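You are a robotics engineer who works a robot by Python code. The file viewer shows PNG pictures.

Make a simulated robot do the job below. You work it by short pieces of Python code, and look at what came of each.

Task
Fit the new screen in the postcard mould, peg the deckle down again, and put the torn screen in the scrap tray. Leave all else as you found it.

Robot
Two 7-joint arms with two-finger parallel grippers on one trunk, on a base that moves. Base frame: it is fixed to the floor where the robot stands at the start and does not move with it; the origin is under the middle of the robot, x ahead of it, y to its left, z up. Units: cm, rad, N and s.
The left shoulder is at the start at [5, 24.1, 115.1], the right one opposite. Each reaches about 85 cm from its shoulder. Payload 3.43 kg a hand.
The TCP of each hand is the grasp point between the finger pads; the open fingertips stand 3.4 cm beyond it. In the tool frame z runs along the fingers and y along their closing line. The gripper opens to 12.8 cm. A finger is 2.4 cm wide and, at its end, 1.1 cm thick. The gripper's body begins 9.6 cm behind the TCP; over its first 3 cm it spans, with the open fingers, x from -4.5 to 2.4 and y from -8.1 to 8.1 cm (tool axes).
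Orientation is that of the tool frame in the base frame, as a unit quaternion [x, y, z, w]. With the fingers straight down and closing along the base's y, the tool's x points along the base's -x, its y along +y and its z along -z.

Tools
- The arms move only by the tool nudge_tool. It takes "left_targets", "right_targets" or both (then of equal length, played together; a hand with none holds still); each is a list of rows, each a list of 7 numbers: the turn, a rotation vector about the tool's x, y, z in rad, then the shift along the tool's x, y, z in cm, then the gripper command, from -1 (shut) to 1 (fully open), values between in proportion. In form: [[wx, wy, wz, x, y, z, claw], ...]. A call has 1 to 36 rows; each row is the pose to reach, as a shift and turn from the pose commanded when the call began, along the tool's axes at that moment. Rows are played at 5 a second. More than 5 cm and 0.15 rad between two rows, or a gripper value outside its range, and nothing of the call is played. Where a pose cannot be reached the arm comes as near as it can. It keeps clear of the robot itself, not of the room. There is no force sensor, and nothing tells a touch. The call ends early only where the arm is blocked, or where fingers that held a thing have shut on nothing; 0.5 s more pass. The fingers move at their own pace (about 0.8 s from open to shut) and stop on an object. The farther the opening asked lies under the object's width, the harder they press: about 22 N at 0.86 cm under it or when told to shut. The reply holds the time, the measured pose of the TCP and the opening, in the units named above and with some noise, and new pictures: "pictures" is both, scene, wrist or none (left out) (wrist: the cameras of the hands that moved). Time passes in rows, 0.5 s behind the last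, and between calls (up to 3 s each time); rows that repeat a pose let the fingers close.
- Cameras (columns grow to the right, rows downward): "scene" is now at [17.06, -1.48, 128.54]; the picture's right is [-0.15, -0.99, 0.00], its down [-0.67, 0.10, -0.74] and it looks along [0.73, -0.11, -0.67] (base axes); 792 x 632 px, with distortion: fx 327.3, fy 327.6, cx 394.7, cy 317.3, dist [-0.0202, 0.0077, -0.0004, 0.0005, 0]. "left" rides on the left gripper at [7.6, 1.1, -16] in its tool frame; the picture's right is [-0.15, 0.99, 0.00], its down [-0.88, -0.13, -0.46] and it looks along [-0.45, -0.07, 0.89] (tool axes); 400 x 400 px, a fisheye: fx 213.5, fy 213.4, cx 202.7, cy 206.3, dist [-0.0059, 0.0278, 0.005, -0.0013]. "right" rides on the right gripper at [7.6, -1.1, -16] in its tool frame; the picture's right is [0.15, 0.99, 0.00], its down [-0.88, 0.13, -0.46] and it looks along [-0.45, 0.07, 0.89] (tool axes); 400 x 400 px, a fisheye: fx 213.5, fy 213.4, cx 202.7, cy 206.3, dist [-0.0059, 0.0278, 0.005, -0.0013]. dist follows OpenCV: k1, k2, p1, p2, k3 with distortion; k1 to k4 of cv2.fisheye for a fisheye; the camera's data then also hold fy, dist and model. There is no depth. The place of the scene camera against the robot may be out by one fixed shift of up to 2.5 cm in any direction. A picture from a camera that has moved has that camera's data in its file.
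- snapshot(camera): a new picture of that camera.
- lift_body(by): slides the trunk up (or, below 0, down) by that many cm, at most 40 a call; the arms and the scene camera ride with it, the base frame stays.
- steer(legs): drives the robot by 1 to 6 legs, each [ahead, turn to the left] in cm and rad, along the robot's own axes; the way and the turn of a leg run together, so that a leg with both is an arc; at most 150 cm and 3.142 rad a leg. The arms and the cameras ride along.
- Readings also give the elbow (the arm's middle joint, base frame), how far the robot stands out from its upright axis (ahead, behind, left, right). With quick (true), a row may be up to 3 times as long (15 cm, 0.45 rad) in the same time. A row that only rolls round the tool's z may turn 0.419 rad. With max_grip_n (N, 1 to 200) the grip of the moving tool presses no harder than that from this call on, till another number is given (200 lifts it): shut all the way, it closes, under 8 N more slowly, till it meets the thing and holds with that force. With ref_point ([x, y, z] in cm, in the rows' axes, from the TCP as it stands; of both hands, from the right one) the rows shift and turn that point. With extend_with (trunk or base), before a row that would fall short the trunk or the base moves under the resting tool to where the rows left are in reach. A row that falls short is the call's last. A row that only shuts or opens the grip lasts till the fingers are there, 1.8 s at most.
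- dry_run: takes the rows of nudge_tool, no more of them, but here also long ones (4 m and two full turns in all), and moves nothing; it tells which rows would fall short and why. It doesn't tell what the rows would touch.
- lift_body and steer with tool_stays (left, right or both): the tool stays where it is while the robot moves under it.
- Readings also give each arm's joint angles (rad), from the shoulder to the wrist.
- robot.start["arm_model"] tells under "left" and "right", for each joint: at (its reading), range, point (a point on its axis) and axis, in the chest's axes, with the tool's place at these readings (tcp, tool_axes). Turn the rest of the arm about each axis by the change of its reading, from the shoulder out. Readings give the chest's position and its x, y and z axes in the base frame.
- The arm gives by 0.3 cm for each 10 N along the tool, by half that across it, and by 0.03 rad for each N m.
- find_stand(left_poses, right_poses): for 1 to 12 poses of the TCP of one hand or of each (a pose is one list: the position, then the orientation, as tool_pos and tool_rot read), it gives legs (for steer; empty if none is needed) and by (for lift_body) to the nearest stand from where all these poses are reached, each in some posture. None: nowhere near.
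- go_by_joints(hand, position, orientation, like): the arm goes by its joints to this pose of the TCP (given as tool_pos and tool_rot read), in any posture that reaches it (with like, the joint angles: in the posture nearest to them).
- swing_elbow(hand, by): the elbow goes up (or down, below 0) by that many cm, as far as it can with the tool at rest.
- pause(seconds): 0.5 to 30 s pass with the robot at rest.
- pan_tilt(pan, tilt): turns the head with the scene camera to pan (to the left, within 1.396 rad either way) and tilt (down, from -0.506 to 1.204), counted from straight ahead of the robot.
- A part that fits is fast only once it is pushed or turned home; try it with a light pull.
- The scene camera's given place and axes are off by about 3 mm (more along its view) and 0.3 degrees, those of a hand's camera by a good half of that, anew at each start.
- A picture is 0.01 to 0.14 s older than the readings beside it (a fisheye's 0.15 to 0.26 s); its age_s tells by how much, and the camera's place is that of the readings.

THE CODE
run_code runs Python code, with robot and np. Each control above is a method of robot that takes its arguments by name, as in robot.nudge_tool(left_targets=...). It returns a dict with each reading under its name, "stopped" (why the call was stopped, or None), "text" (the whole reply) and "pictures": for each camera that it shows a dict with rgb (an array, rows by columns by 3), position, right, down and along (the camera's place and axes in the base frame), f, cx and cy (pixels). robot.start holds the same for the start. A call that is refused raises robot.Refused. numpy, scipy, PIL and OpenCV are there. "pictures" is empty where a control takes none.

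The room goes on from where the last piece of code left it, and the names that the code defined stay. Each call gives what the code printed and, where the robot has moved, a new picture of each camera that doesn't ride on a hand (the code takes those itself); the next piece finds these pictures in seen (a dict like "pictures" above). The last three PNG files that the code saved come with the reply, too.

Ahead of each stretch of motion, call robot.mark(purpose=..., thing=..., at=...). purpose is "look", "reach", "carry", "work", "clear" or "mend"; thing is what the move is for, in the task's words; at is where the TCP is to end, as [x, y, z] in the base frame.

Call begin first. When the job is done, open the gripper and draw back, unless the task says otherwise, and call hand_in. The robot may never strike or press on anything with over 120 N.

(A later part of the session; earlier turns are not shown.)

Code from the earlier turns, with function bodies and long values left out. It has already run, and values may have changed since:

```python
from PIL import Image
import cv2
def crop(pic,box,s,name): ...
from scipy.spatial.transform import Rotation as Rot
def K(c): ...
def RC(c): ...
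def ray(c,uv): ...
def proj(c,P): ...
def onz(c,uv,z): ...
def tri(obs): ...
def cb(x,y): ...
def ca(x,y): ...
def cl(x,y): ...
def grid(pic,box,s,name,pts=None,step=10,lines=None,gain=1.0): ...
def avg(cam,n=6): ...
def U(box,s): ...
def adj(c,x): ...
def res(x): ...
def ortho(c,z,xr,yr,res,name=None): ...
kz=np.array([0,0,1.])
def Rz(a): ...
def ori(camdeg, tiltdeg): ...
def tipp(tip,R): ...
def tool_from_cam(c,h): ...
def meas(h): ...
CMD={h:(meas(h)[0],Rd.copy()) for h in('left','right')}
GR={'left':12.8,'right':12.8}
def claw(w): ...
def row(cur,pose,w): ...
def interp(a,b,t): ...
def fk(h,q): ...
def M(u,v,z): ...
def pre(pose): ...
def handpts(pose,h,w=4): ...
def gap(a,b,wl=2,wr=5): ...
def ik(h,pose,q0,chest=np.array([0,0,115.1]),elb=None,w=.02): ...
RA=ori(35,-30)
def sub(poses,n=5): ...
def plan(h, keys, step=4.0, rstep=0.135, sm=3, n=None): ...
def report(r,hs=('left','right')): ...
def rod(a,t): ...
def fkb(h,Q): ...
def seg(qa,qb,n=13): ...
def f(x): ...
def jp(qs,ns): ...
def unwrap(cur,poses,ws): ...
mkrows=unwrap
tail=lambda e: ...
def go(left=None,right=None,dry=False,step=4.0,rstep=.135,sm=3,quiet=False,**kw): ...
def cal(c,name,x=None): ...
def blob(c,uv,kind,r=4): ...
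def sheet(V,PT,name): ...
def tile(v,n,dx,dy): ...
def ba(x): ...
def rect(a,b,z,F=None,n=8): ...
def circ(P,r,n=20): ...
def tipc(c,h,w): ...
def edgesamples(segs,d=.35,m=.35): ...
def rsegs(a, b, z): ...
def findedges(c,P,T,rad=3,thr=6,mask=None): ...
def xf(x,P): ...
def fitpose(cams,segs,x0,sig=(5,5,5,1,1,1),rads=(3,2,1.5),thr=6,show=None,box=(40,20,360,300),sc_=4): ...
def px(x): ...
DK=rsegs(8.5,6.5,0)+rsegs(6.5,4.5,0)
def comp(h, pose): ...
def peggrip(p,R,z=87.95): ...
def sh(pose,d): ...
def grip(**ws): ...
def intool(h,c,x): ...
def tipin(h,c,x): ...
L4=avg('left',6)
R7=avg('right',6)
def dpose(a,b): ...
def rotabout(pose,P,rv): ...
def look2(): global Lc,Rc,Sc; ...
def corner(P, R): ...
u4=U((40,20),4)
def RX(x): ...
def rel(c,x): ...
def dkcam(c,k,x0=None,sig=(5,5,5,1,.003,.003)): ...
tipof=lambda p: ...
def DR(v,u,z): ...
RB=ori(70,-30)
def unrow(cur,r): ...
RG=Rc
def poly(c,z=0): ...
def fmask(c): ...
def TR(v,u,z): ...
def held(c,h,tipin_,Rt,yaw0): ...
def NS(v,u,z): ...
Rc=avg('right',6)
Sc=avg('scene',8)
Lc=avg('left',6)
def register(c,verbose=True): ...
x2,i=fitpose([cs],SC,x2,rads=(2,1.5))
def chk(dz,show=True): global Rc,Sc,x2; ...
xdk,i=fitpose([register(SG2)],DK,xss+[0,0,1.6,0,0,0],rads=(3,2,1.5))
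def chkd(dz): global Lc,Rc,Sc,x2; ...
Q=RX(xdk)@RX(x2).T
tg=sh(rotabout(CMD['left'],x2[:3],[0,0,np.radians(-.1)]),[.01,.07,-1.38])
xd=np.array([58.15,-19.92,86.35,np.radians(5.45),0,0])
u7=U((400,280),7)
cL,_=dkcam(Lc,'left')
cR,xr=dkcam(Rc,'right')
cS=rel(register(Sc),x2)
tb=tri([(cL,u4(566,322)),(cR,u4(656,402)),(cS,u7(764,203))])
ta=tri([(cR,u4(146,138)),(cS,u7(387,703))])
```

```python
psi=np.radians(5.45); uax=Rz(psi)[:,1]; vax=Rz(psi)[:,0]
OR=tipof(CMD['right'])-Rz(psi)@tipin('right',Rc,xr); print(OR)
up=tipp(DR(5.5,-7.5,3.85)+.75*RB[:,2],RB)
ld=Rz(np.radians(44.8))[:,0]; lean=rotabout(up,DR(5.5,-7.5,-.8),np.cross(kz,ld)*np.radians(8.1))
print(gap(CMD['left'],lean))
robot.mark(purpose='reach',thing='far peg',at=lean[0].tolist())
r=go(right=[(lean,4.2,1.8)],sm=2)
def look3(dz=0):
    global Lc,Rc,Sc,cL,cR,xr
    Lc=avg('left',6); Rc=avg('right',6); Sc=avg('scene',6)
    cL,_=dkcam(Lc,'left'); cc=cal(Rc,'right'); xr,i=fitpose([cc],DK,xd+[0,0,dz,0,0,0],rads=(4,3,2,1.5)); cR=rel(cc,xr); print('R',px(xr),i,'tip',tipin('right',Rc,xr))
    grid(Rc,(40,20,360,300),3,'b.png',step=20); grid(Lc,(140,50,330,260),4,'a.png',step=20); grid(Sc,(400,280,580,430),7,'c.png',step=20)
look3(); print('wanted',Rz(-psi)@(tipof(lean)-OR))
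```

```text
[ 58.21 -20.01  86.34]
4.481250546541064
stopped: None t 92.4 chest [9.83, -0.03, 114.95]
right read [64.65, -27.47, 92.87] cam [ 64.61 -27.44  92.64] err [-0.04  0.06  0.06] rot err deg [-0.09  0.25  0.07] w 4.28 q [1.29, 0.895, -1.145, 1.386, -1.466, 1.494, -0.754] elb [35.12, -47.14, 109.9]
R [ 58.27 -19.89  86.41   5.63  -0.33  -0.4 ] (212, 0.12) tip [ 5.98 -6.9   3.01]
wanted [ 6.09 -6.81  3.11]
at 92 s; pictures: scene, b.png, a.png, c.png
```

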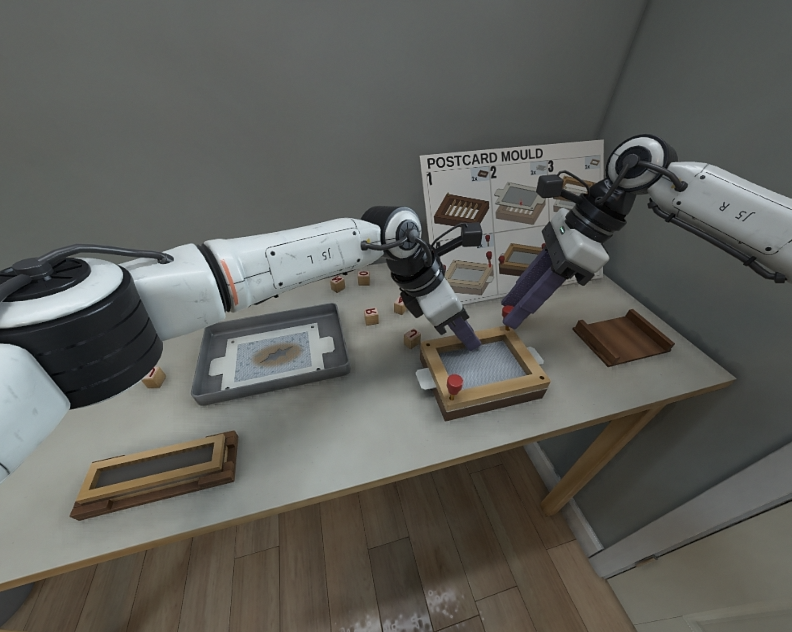

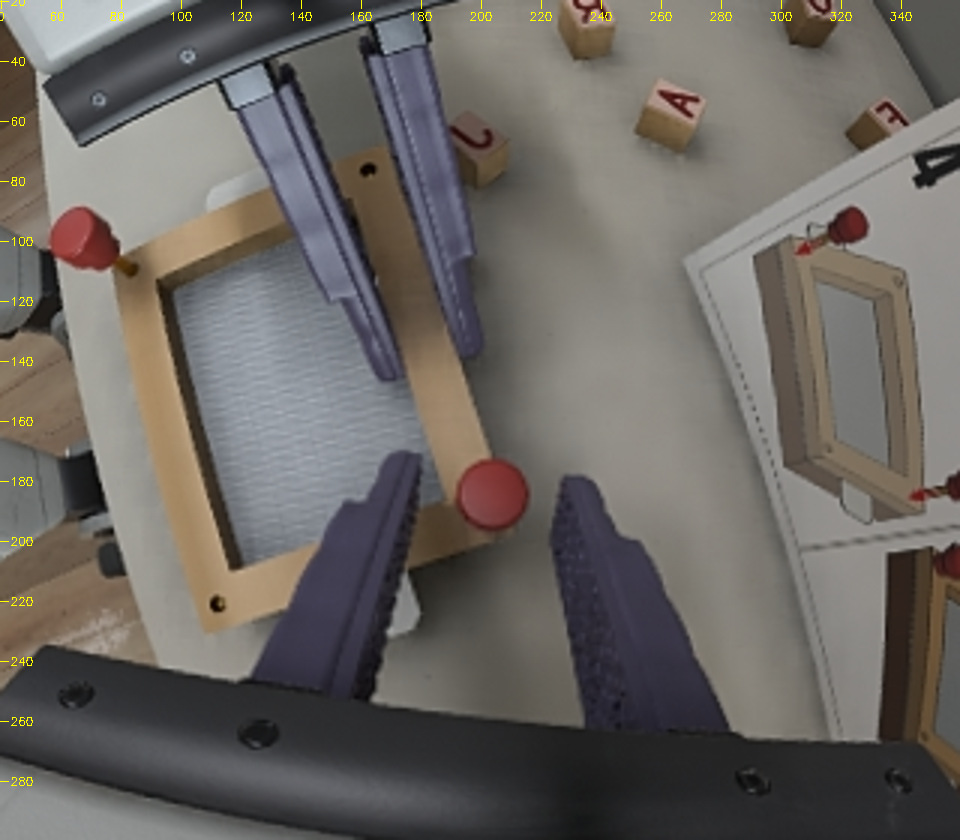

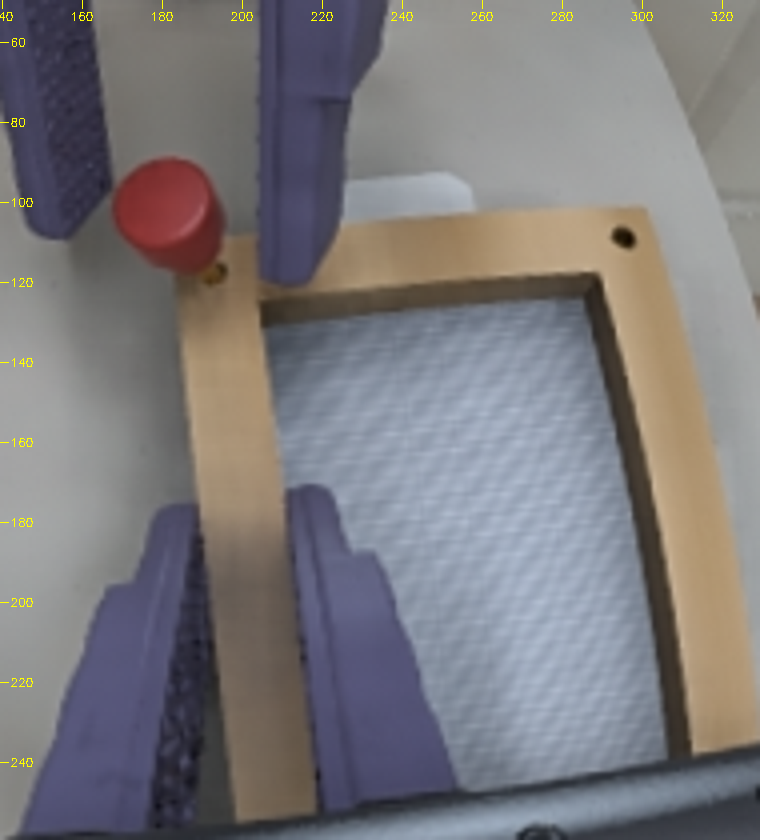

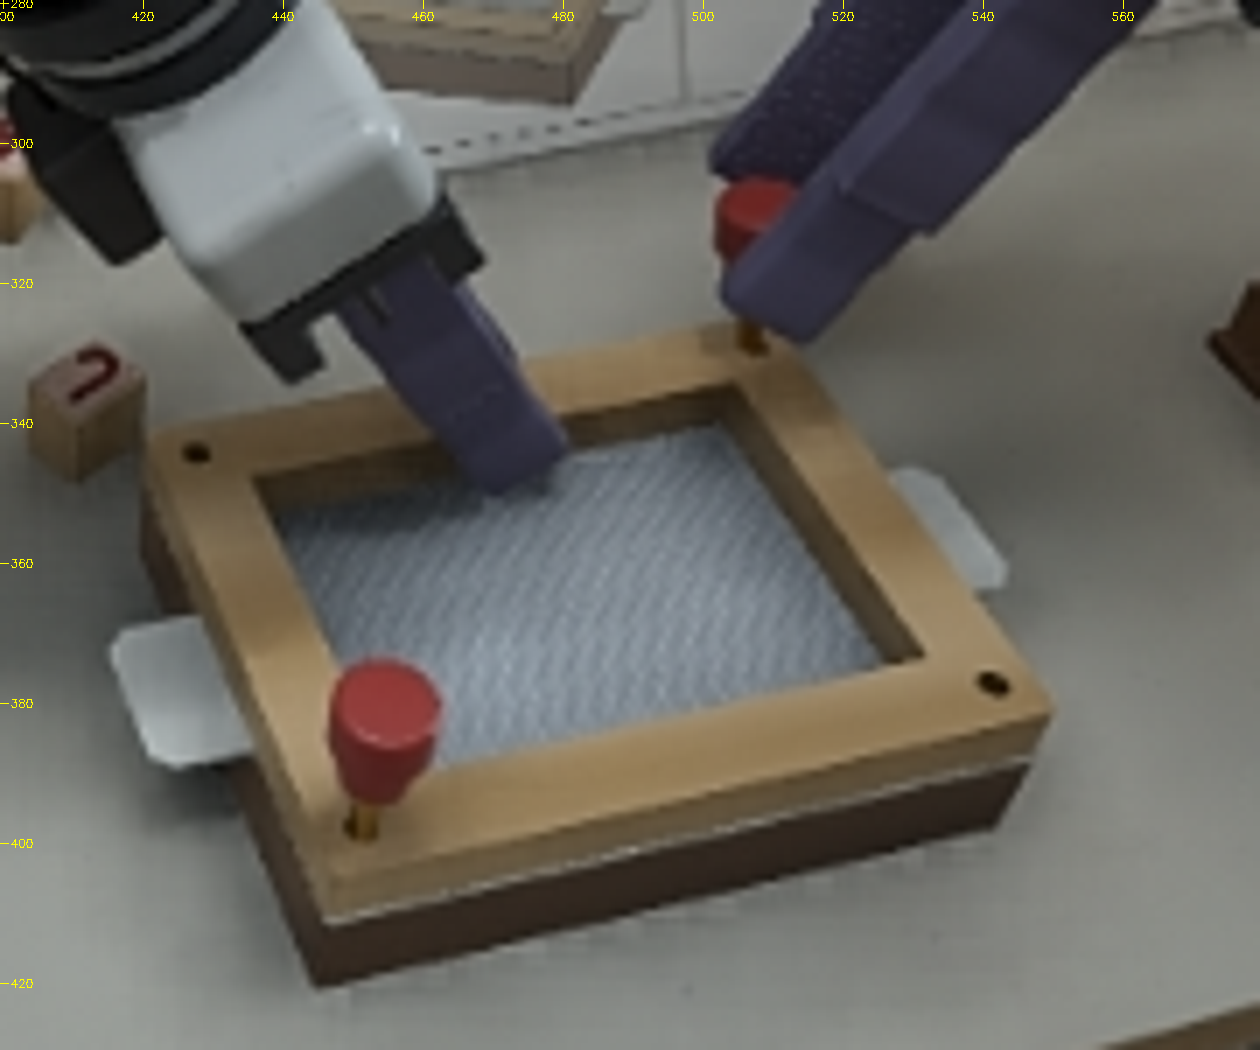

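```python
OR=tipof(CMD['right'])-Rz(psi)@tipin('right',Rc,xr)
g0=sh(CMD['right'],.1*CMD['right'][1][:,1]); piv=DR(5.5,-7.5,-1.3)
ups=[sh(rotabout(g0,piv,-np.cross(kz,ld)*np.radians(7.4)*a),[0,0,.08*a]) for a in(.3,.7,1)]
robot.mark(purpose='work',thing='far peg: set it upright and press it home',at=(ups[-1][0]+[0,0,-2.1]).tolist())
r=robot.nudge_tool(right_targets=mkrows(CMD['right'],[g0,g0]+ups,[3.2,0,0,0,0])); CMD['right']=ups[-1]; GR['right']=0; report(r); look3()
def redc(c,uv,r=17):
    x,y=int(uv[0]),int(uv[1]); a=c['rgb'][y-r:y+r+1,x-r:x+r+1].astype(float); a=cv2.resize(a,None,fx=4,fy=4,interpolation=cv2.INTER_CUBIC)
    m=((a[...,0]-a[...,1])>0.3*a[...,0])&((a[...,1]-a[...,2])<0.1*a[...,0])
    n,lab,st,ce=cv2.connectedComponentsWithStats(m.astype(np.uint8)); k=1+st[1:,4].argmax()
    cs=cv2.findContours((lab==k).astype(np.uint8),cv2.RETR_EXTERNAL,cv2.CHAIN_APPROX_NONE)[0][0]; (ex,ey),(d1,d2),_=cv2.fitEllipse(cv2.convexHull(cs))
    return np.array([x-r+(ex+.5)/4-.5,y-r+(ey+.5)/4-.5]),d1/4,d2/4
e=redc(Rc,(202,186)); print(e,'top at',onz(cR,[e[0]],4.3))
c_,x_=dkcam(RG,'right',sig=(5,5,5,1,1,1)); e=redc(RG,(202,186)); print('home ref',e,onz(c_,[e[0]],2.2),tipin('right',RG,x_))
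m=tool_from_cam(Rc,'right'); print(np.degrees(Rot.from_matrix(m[1]@RB.T).as_rotvec()))
```

```text
stopped: None t 94.0 chest [9.83, -0.03, 114.95]
left read [63.7, -18.05, 88.4] cam [ 63.63 -18.06  88.39] err [ 0.03 -0.03  0.21] rot err deg [-0.09 -0.29  0.28] w 1.96 q [1.475, -0.099, -1.66, 0.922, -1.307, 0.948, -0.557] elb [45.42, 18.85, 111.75]
right read [64.17, -28.08, 92.62] cam [ 64.2  -28.1   92.62] err [0.14 0.11 0.07] rot err deg [-0.33  0.01 -0.2 ] w 2.04 q [1.206, 0.997, -1.093, 1.48, -1.415, 1.363, -0.81] elb [32.46, -49.3, 109.11]
R [ 58.4  -19.99  86.37   5.5   -0.09  -0.57] (234, 0.12) tip [ 5.74 -7.14  3.21]
(array([202.8 , 185.76]), 24.437381744384766, 24.928865432739258) top at [[ 5.67 -7.41  4.3 ]]
home ref (array([202.51, 187.77]), 23.999162673950195, 25.500762939453125) [[ 5.49 -7.58  2.2 ]] [ 5.67 -7.11  1.03]
[-0.82  0.5  -0.21]
at 94 s; pictures: scene, b.png, a.png, c.png
```

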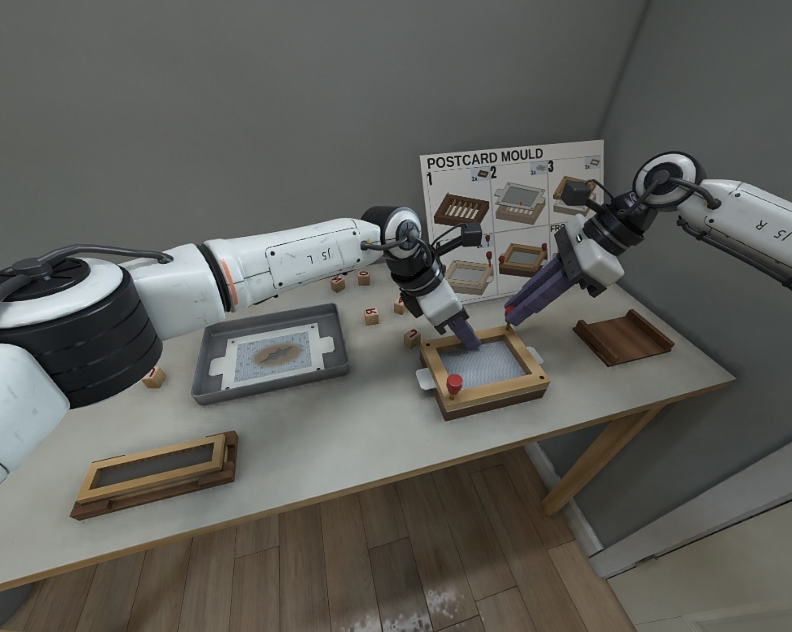

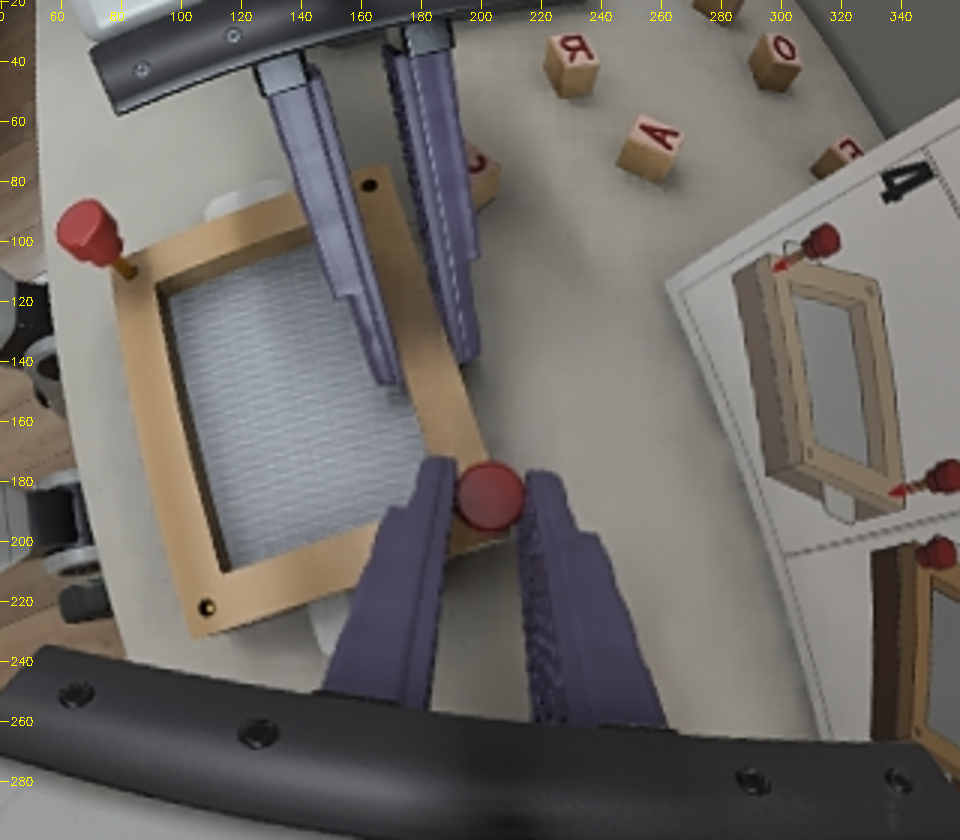

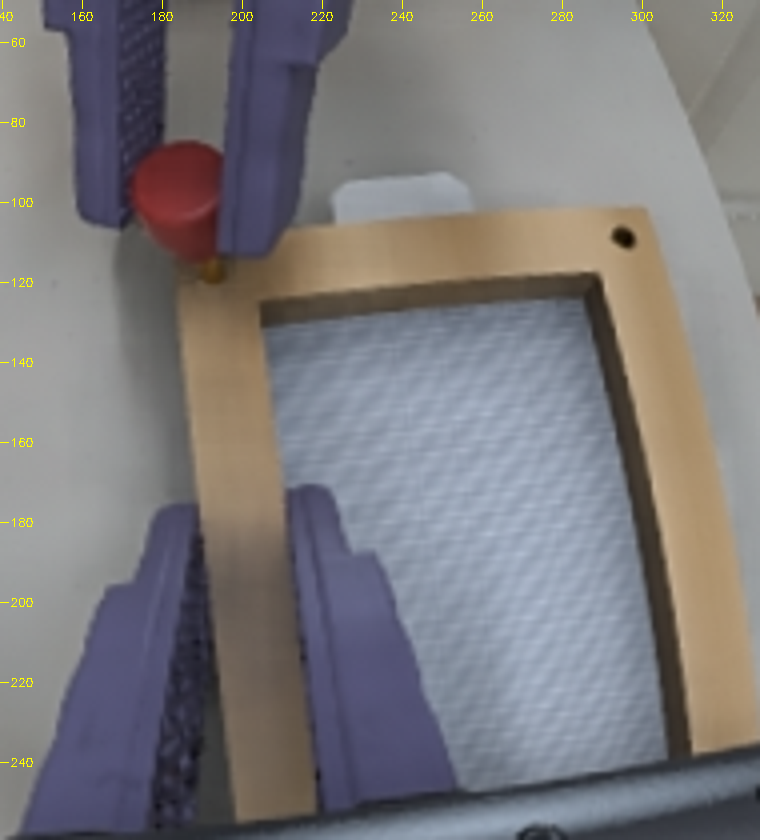

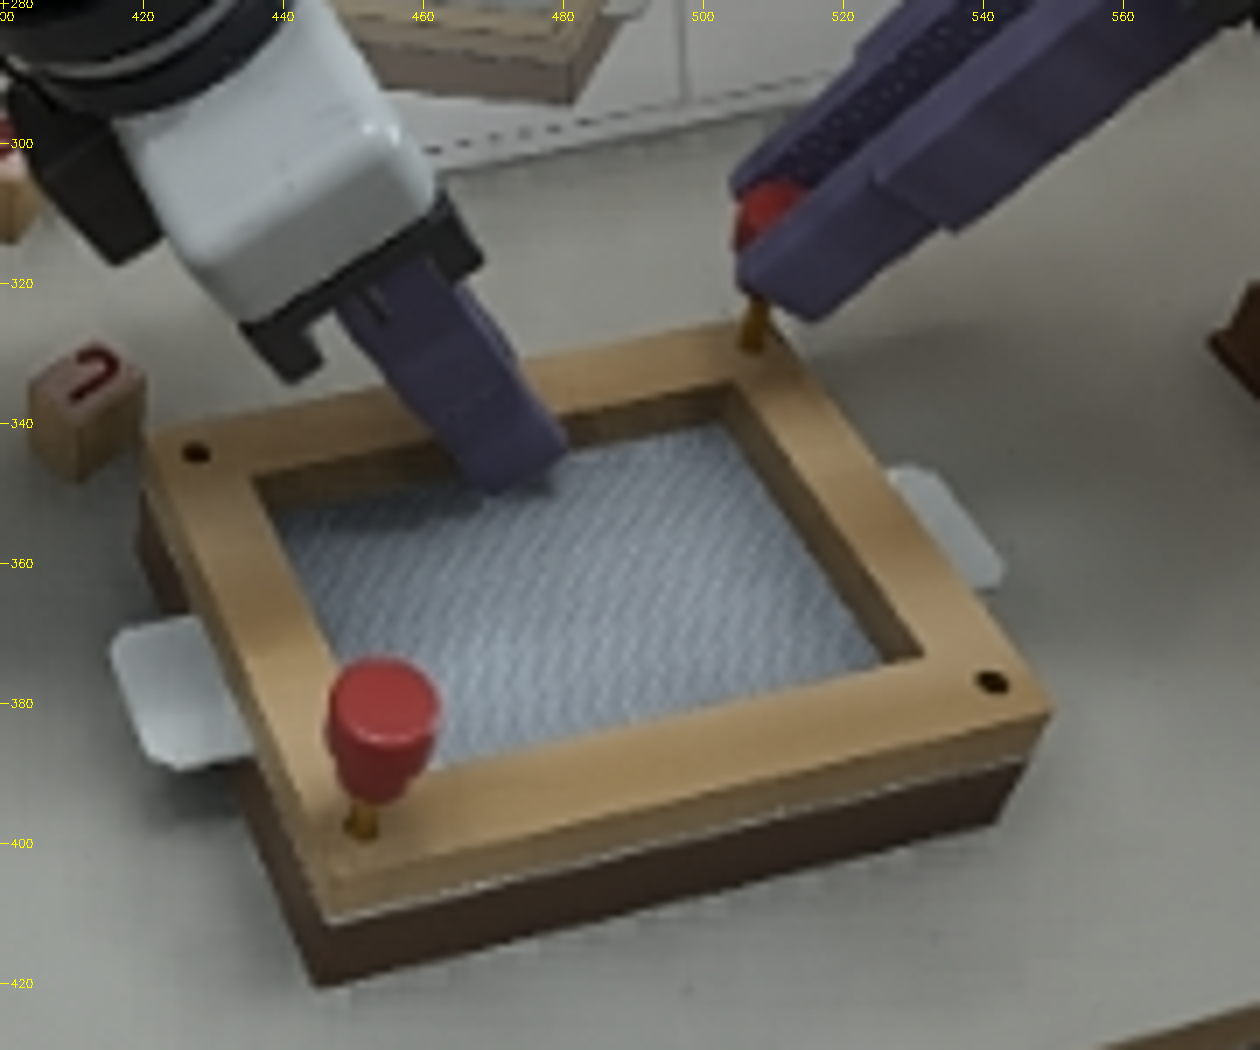

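```python
U0=sh(rotabout(CMD['right'],piv,-np.cross(kz,ld)*np.radians(1.3)),-.04*ld+[0,0,-.1])
r=go(right=[(U0,0,.2),(sh(U0,[0,0,-1.1]),0,.3)],sm=1); look3()
e=redc(Rc,(202,186)); print(e,'top at',onz(cR,[e[0]],3.3))
```

```text
stopped: None t 95.3 chest [9.8, -0.02, 114.95]
right read [63.98, -28.21, 91.74] cam [ 63.87 -28.17  91.78] err [-0.04  0.18  0.46] rot err deg [-0.02  0.01 -0.1 ] w 2.04 q [1.171, 1.016, -1.087, 1.491, -1.405, 1.319, -0.836] elb [31.78, -49.58, 108.88]
R [ 58.2  -19.89  86.47   5.66  -0.17  -0.04] (224, 0.12) tip [ 5.6  -7.26  2.37]
(array([202.73, 185.87]), 24.370655059814453, 25.33572769165039) top at [[ 5.5  -7.55  3.3 ]]
at 95 s; pictures: scene, b.png, a.png, c.png
```

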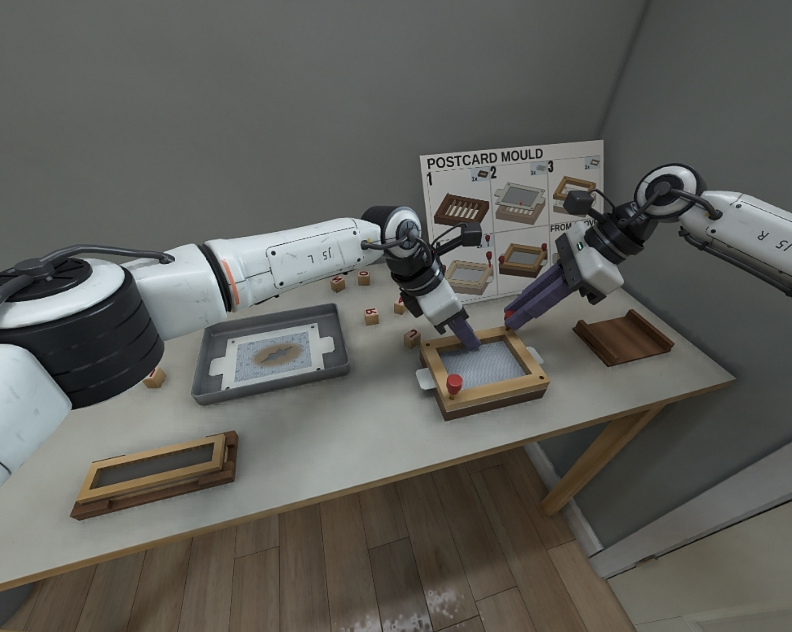

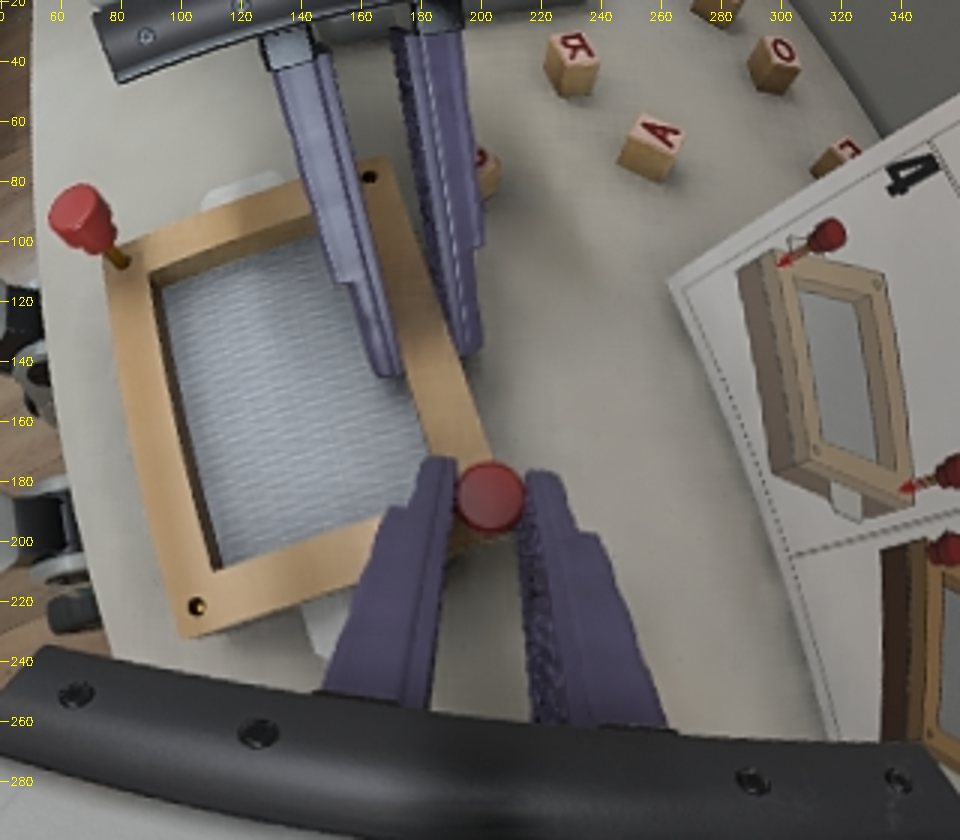

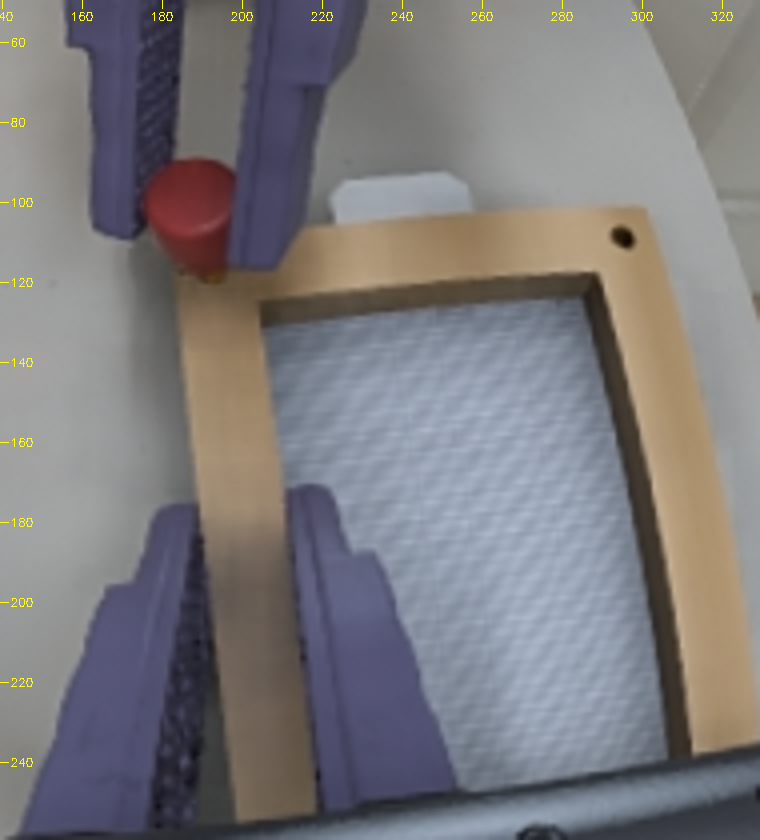

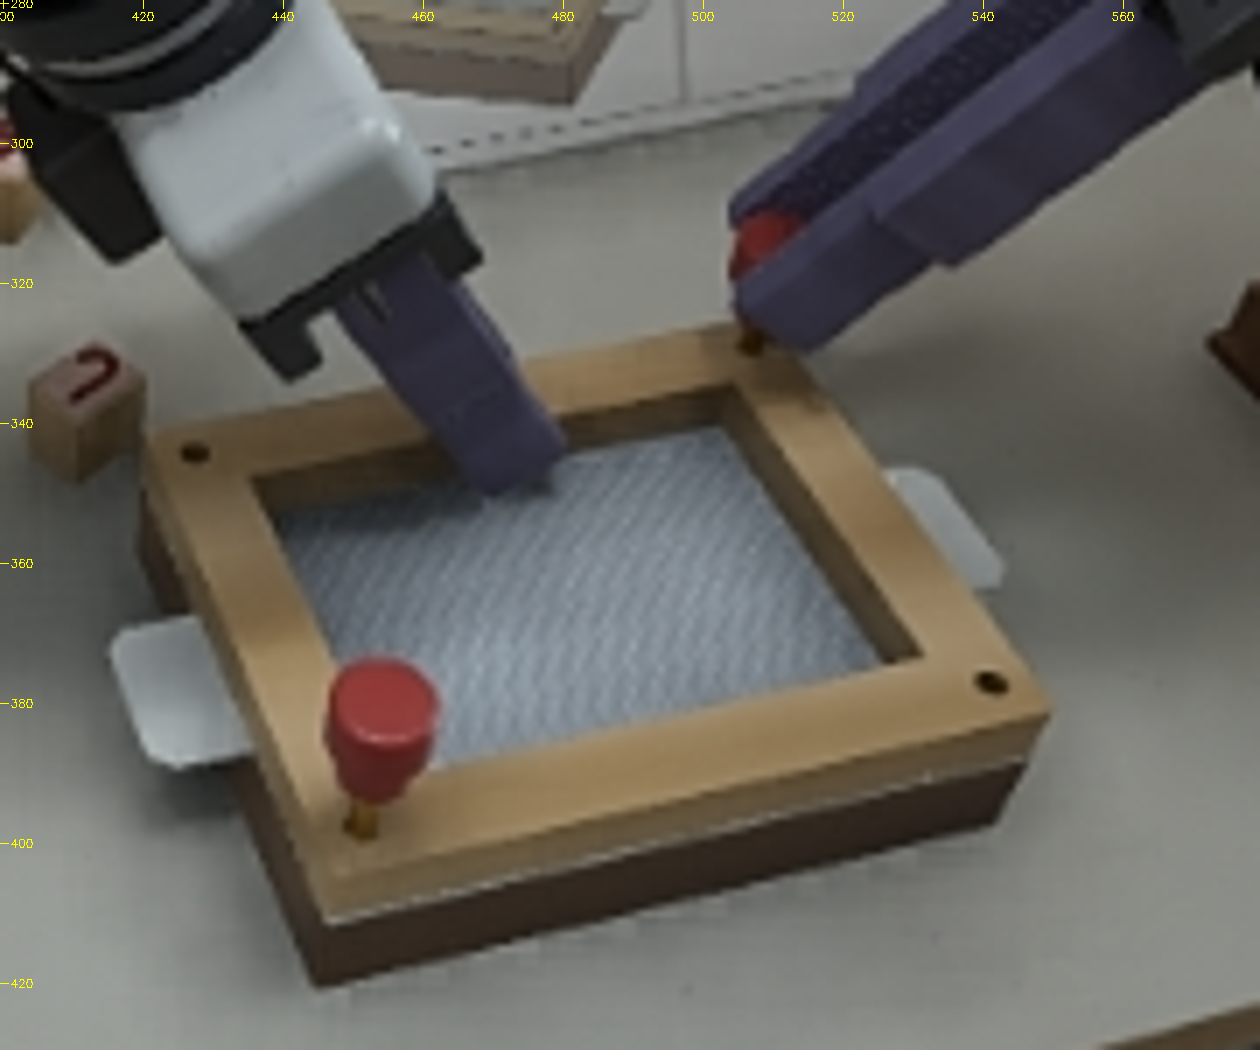

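```python
r=go(right=[(sh(U0,[0,0,-2.85]+.06*Rz(np.radians(70))[:,0]),0,.35)],sm=2); look3()
e=redc(Rc,(202,186)); print(e,'top at',onz(cR,[e[0]],2.2))
Image.fromarray(np.hstack([L4['rgb'][85:135,165:225],Lc['rgb'][85:135,165:225]])).resize((1440,600),Image.BICUBIC).save('a.png')
```

```text
stopped: None t 97.0 chest [9.76, 0.1, 115.26]
right read [63.97, -28.2, 90.27] cam [ 64.01 -28.14  90.27] err [0.07 0.16 0.7 ] rot err deg [ 0.39 -0.22 -0.  ] w 2.04 q [1.148, 1.018, -1.108, 1.48, -1.396, 1.278, -0.864] elb [31.32, -49.9, 108.67]
R [ 58.33 -19.83  86.34   5.75  -0.01  -0.27] (227, 0.12) tip [ 5.6  -7.27  0.99]
(array([202.64, 185.92]), 24.41163444519043, 25.428485870361328) top at [[ 5.46 -7.6   2.2 ]]
at 97 s; pictures: scene, b.png, c.png, a.png
```

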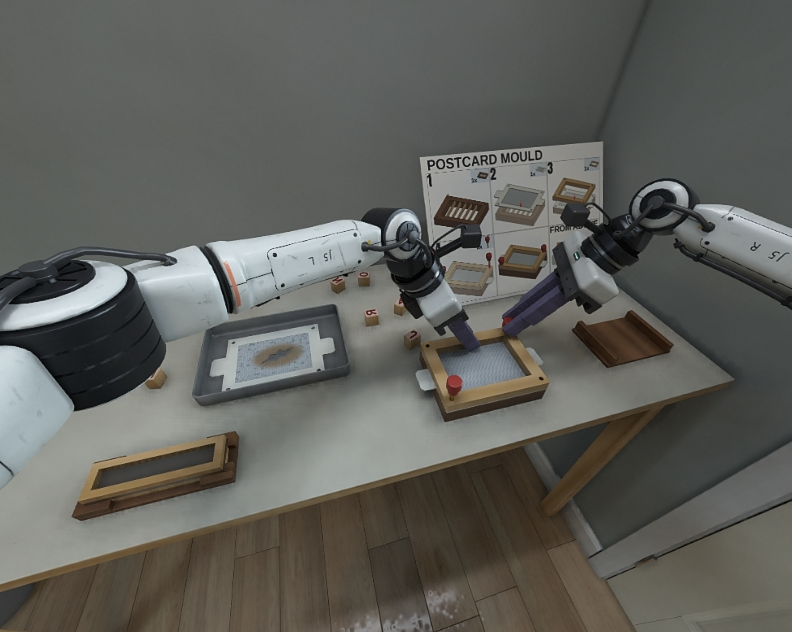

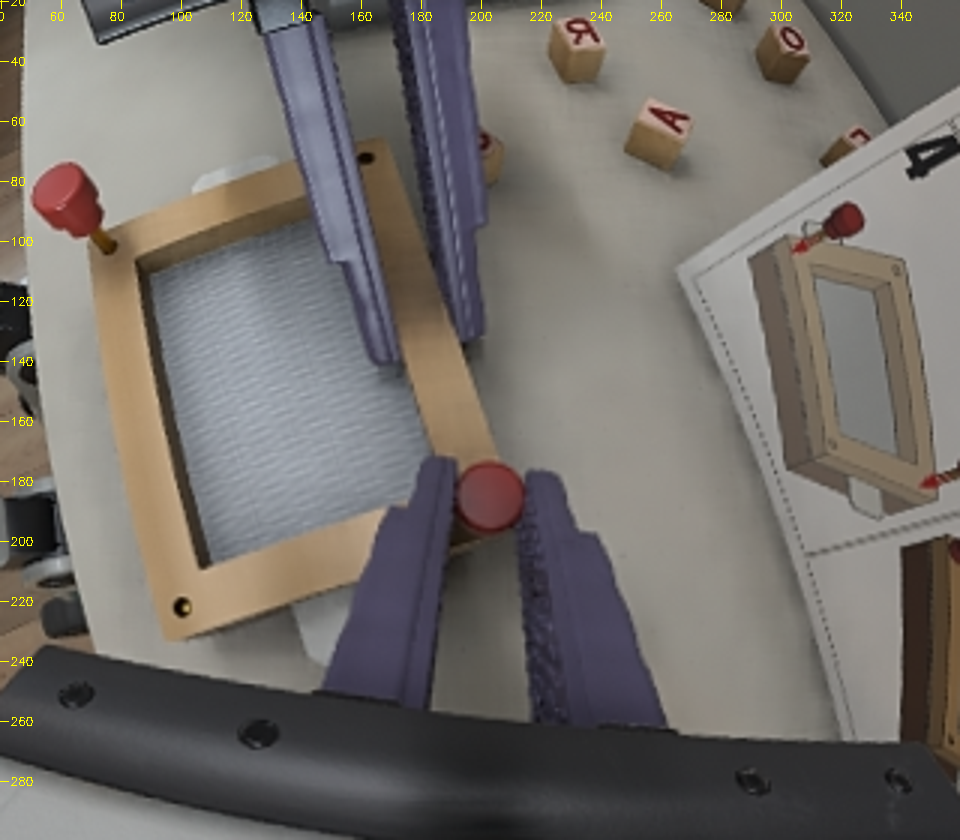

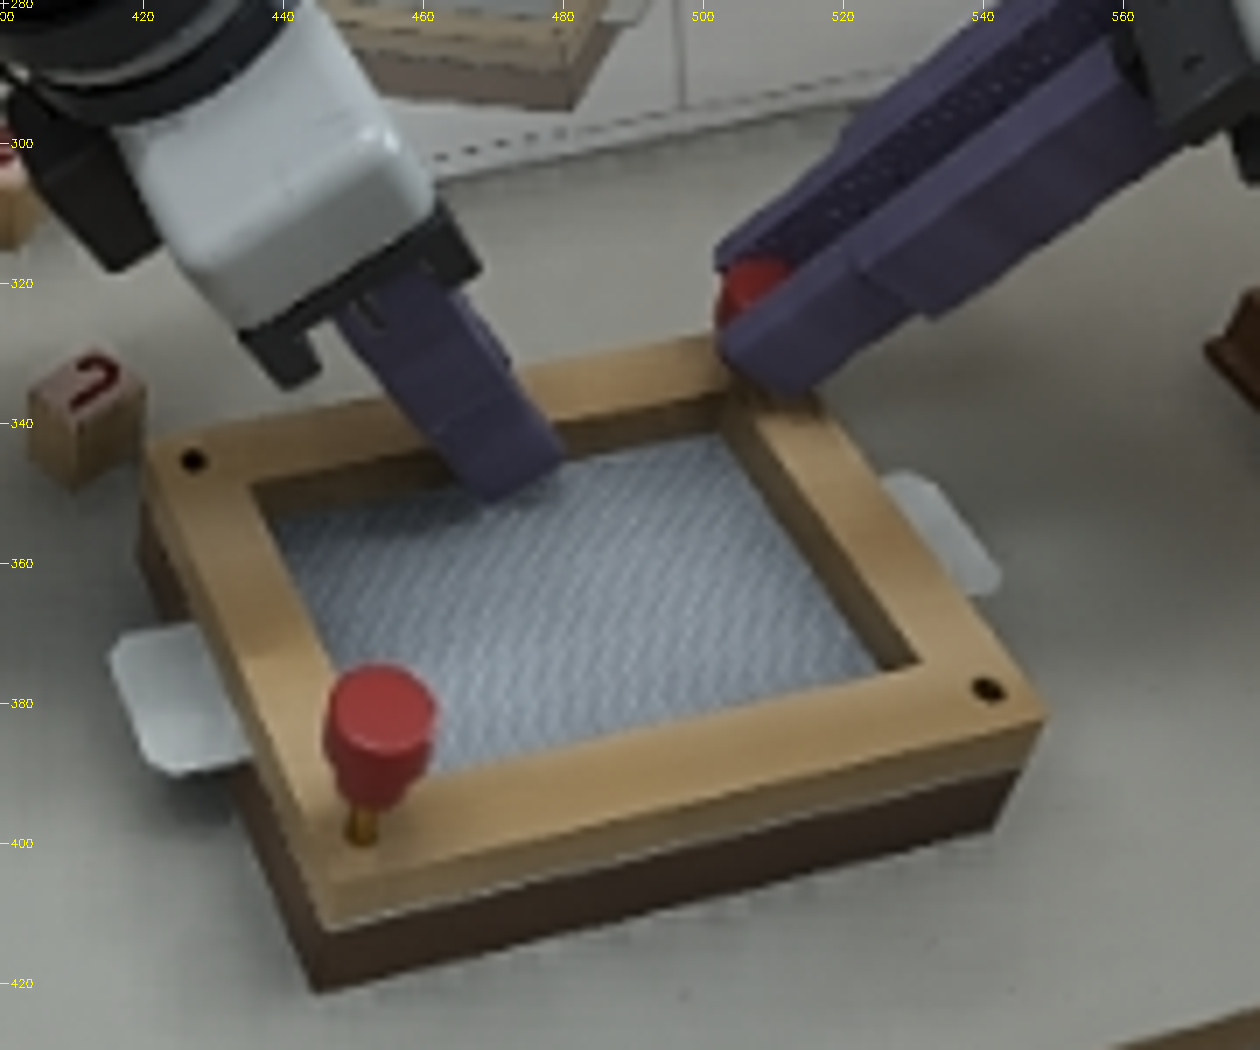

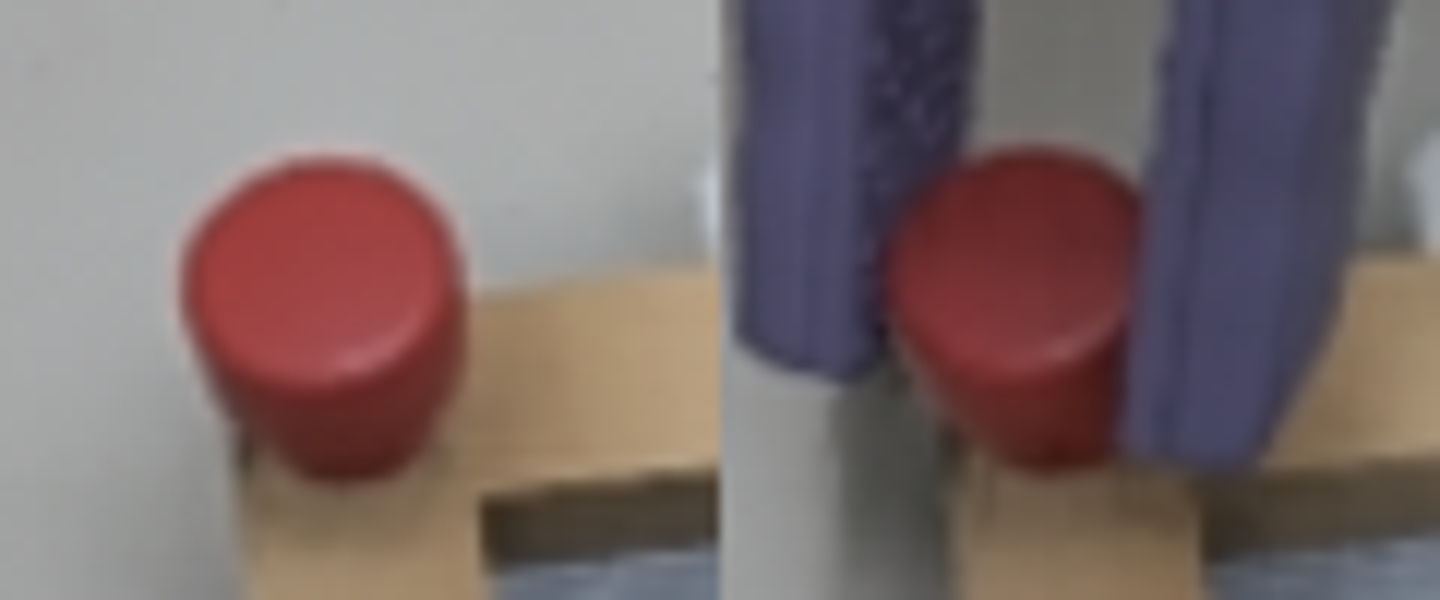

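```python
PB=CMD['right']
robot.mark(purpose='work',thing='far peg: check it with a light pull',at=(U0[0]+[0,0,-1.9]).tolist())
r=go(right=[(sh(U0,[0,0,-1.88]),0,.35)],sm=1); look3()
Image.fromarray(np.hstack([L4['rgb'][85:135,165:225],Lc['rgb'][85:135,165:225]])).resize((1440,600),Image.BICUBIC).save('a.png')
```

```text
stopped: None t 98.1 chest [9.94, -0.03, 115.09]
right read [63.86, -28.28, 90.5] cam [ 63.86 -28.23  90.46] err [-0.06  0.12 -0.08] rot err deg [-0.27  0.34 -0.09] w 2.04 q [1.157, 1.018, -1.11, 1.485, -1.403, 1.292, -0.852] elb [31.61, -49.67, 108.74]
R [ 58.19 -19.91  86.46   5.42  -0.33  -0.1 ] (231, 0.12) tip [ 5.6  -7.28  1.01]
at 98 s; pictures: scene, b.png, c.png, a.png
```

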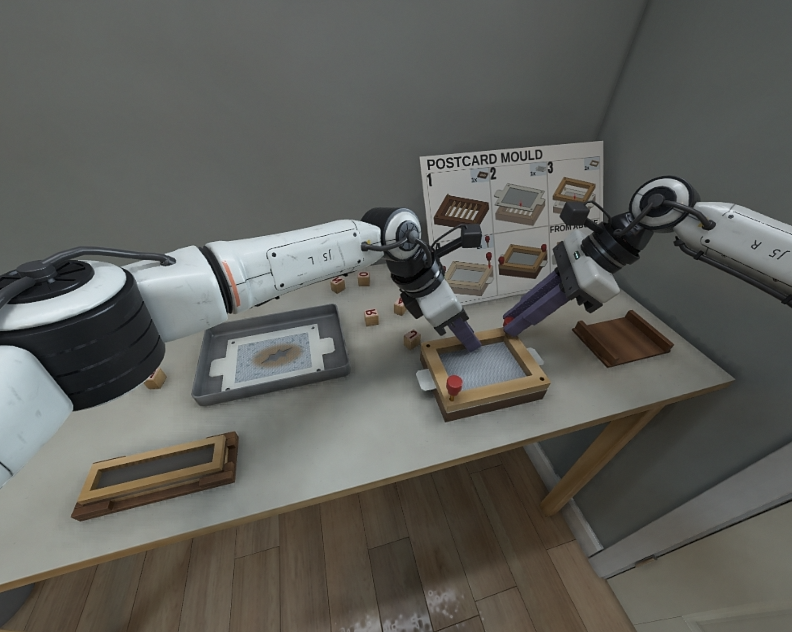

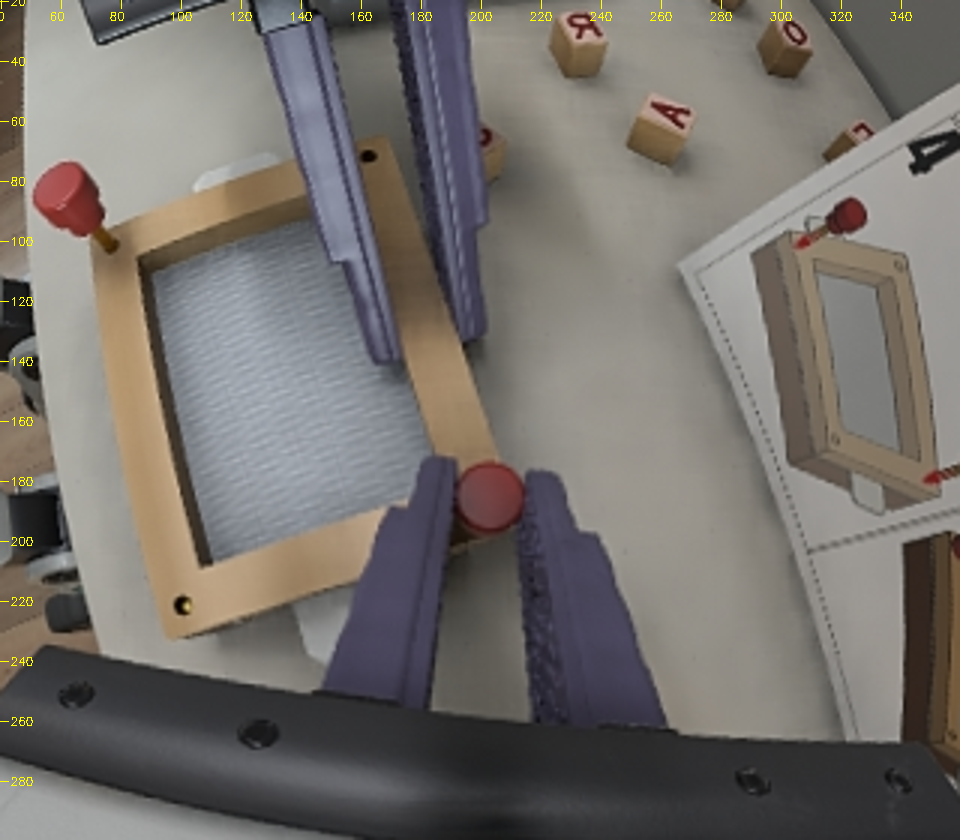

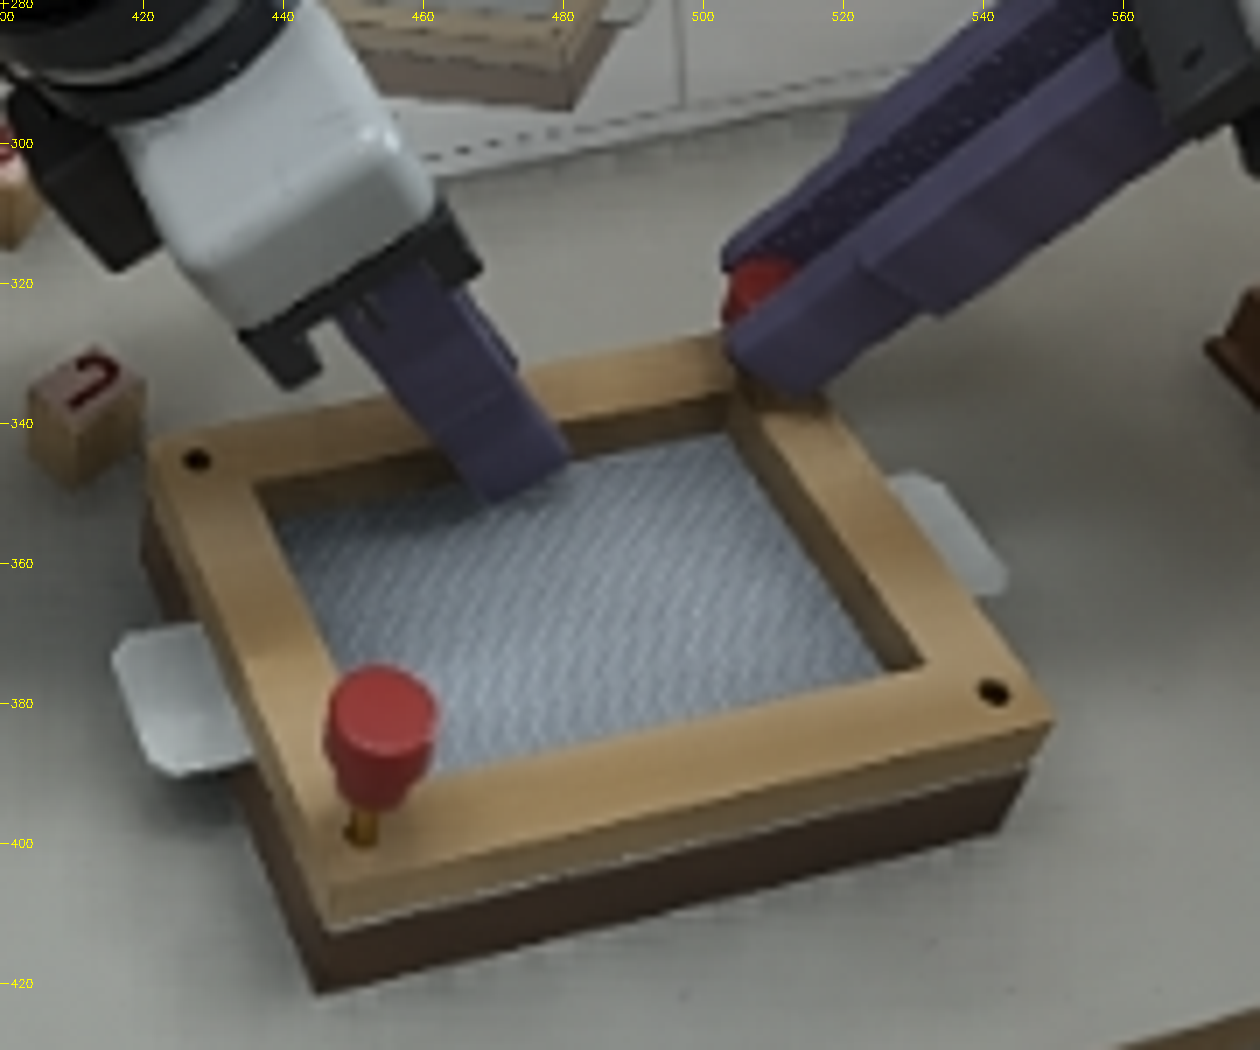

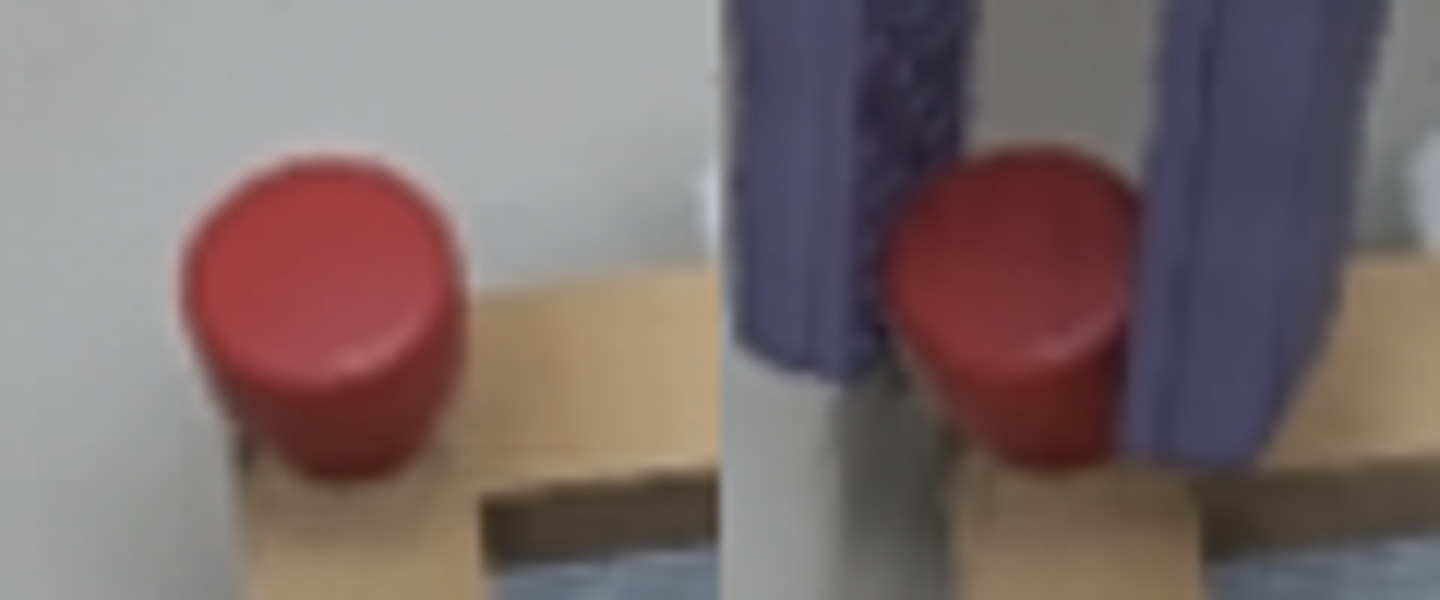

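```python
N0=sh(U0,[0,0,-2.15])
robot.mark(purpose='clear',thing='far peg',at=N0[0].tolist())
r=robot.nudge_tool(right_targets=mkrows(CMD['right'],[N0,N0],[0,4.2])); CMD['right']=N0; GR['right']=4.2
OR=np.array([58.19,-20.0,86.33])
ga=tipp(DR(-5.5,7.5,3.78)+.75*RA[:,2],RA)
kr=[(sh(N0,-4*RB[:,2]),4.2,2),(sh(ga,-3.5*RA[:,2]-1.5*Rz(np.radians(35))[:,0]),4.2,4),(ga,4.2,1.5)]
pr=plan('right',kr,sm=2); print([float(round(gap(CMD['left'],unrow(CMD['right'],b),2,4.2),1)) for b in pr])
print([float(round(np.linalg.norm(handpts(unrow(CMD['right'],a),'right',4.2)-DR(-5.5,7.5,3.8),axis=1).min(),1)) for a in pr])
robot.mark(purpose='reach',thing='near peg',at=ga[0].tolist())
r=go(right=kr,sm=2); look3(); e=redc(Rc,(202,186)); print(e,'top at',onz(cR,[e[0]],4.2))
c_,x_=dkcam(R7,'right',sig=(5,5,5,1,1,1)); e=redc(R7,(202,186)); print('home ref',e,onz(c_,[e[0]],2.2),tipin('right',R7,x_))
```

```text
[4.7, 6.3, 6.4, 5.4, 5.0, 4.5, 5.2, 5.3, 5.5, 5.1, 4.7, 4.5]
[15.0, 15.5, 14.3, 11.2, 7.8, 4.8, 3.0, 3.2, 3.3, 2.5, 2.1, 2.1]
stopped: None t 102.3 chest [9.83, 0.01, 115.16]
right read [50.83, -13.64, 92.3] cam [ 50.84 -13.72  92.34] err [-0.08  0.1  -0.07] rot err deg [-0.14  0.3  -0.01] w 4.14 q [1.171, 0.977, -1.227, 2.365, -2.065, 1.34, 0.738] elb [32.83, -48.67, 108.26]
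R [ 58.15 -19.79  86.4    6.26   1.76  -2.55] (148, 0.23) tip [-5.    7.74  2.98]
(array([202.32, 182.99]), 23.72861099243164, 24.641159057617188) top at [[-5.03  7.78  4.2 ]]
home ref (array([202.54, 188.38]), 24.512441635131836, 25.433002471923828) [[-5.58  7.44  2.2 ]] [-5.12  7.76  1.04]
at 102 s; pictures: scene, b.png, a.png, c.png
```

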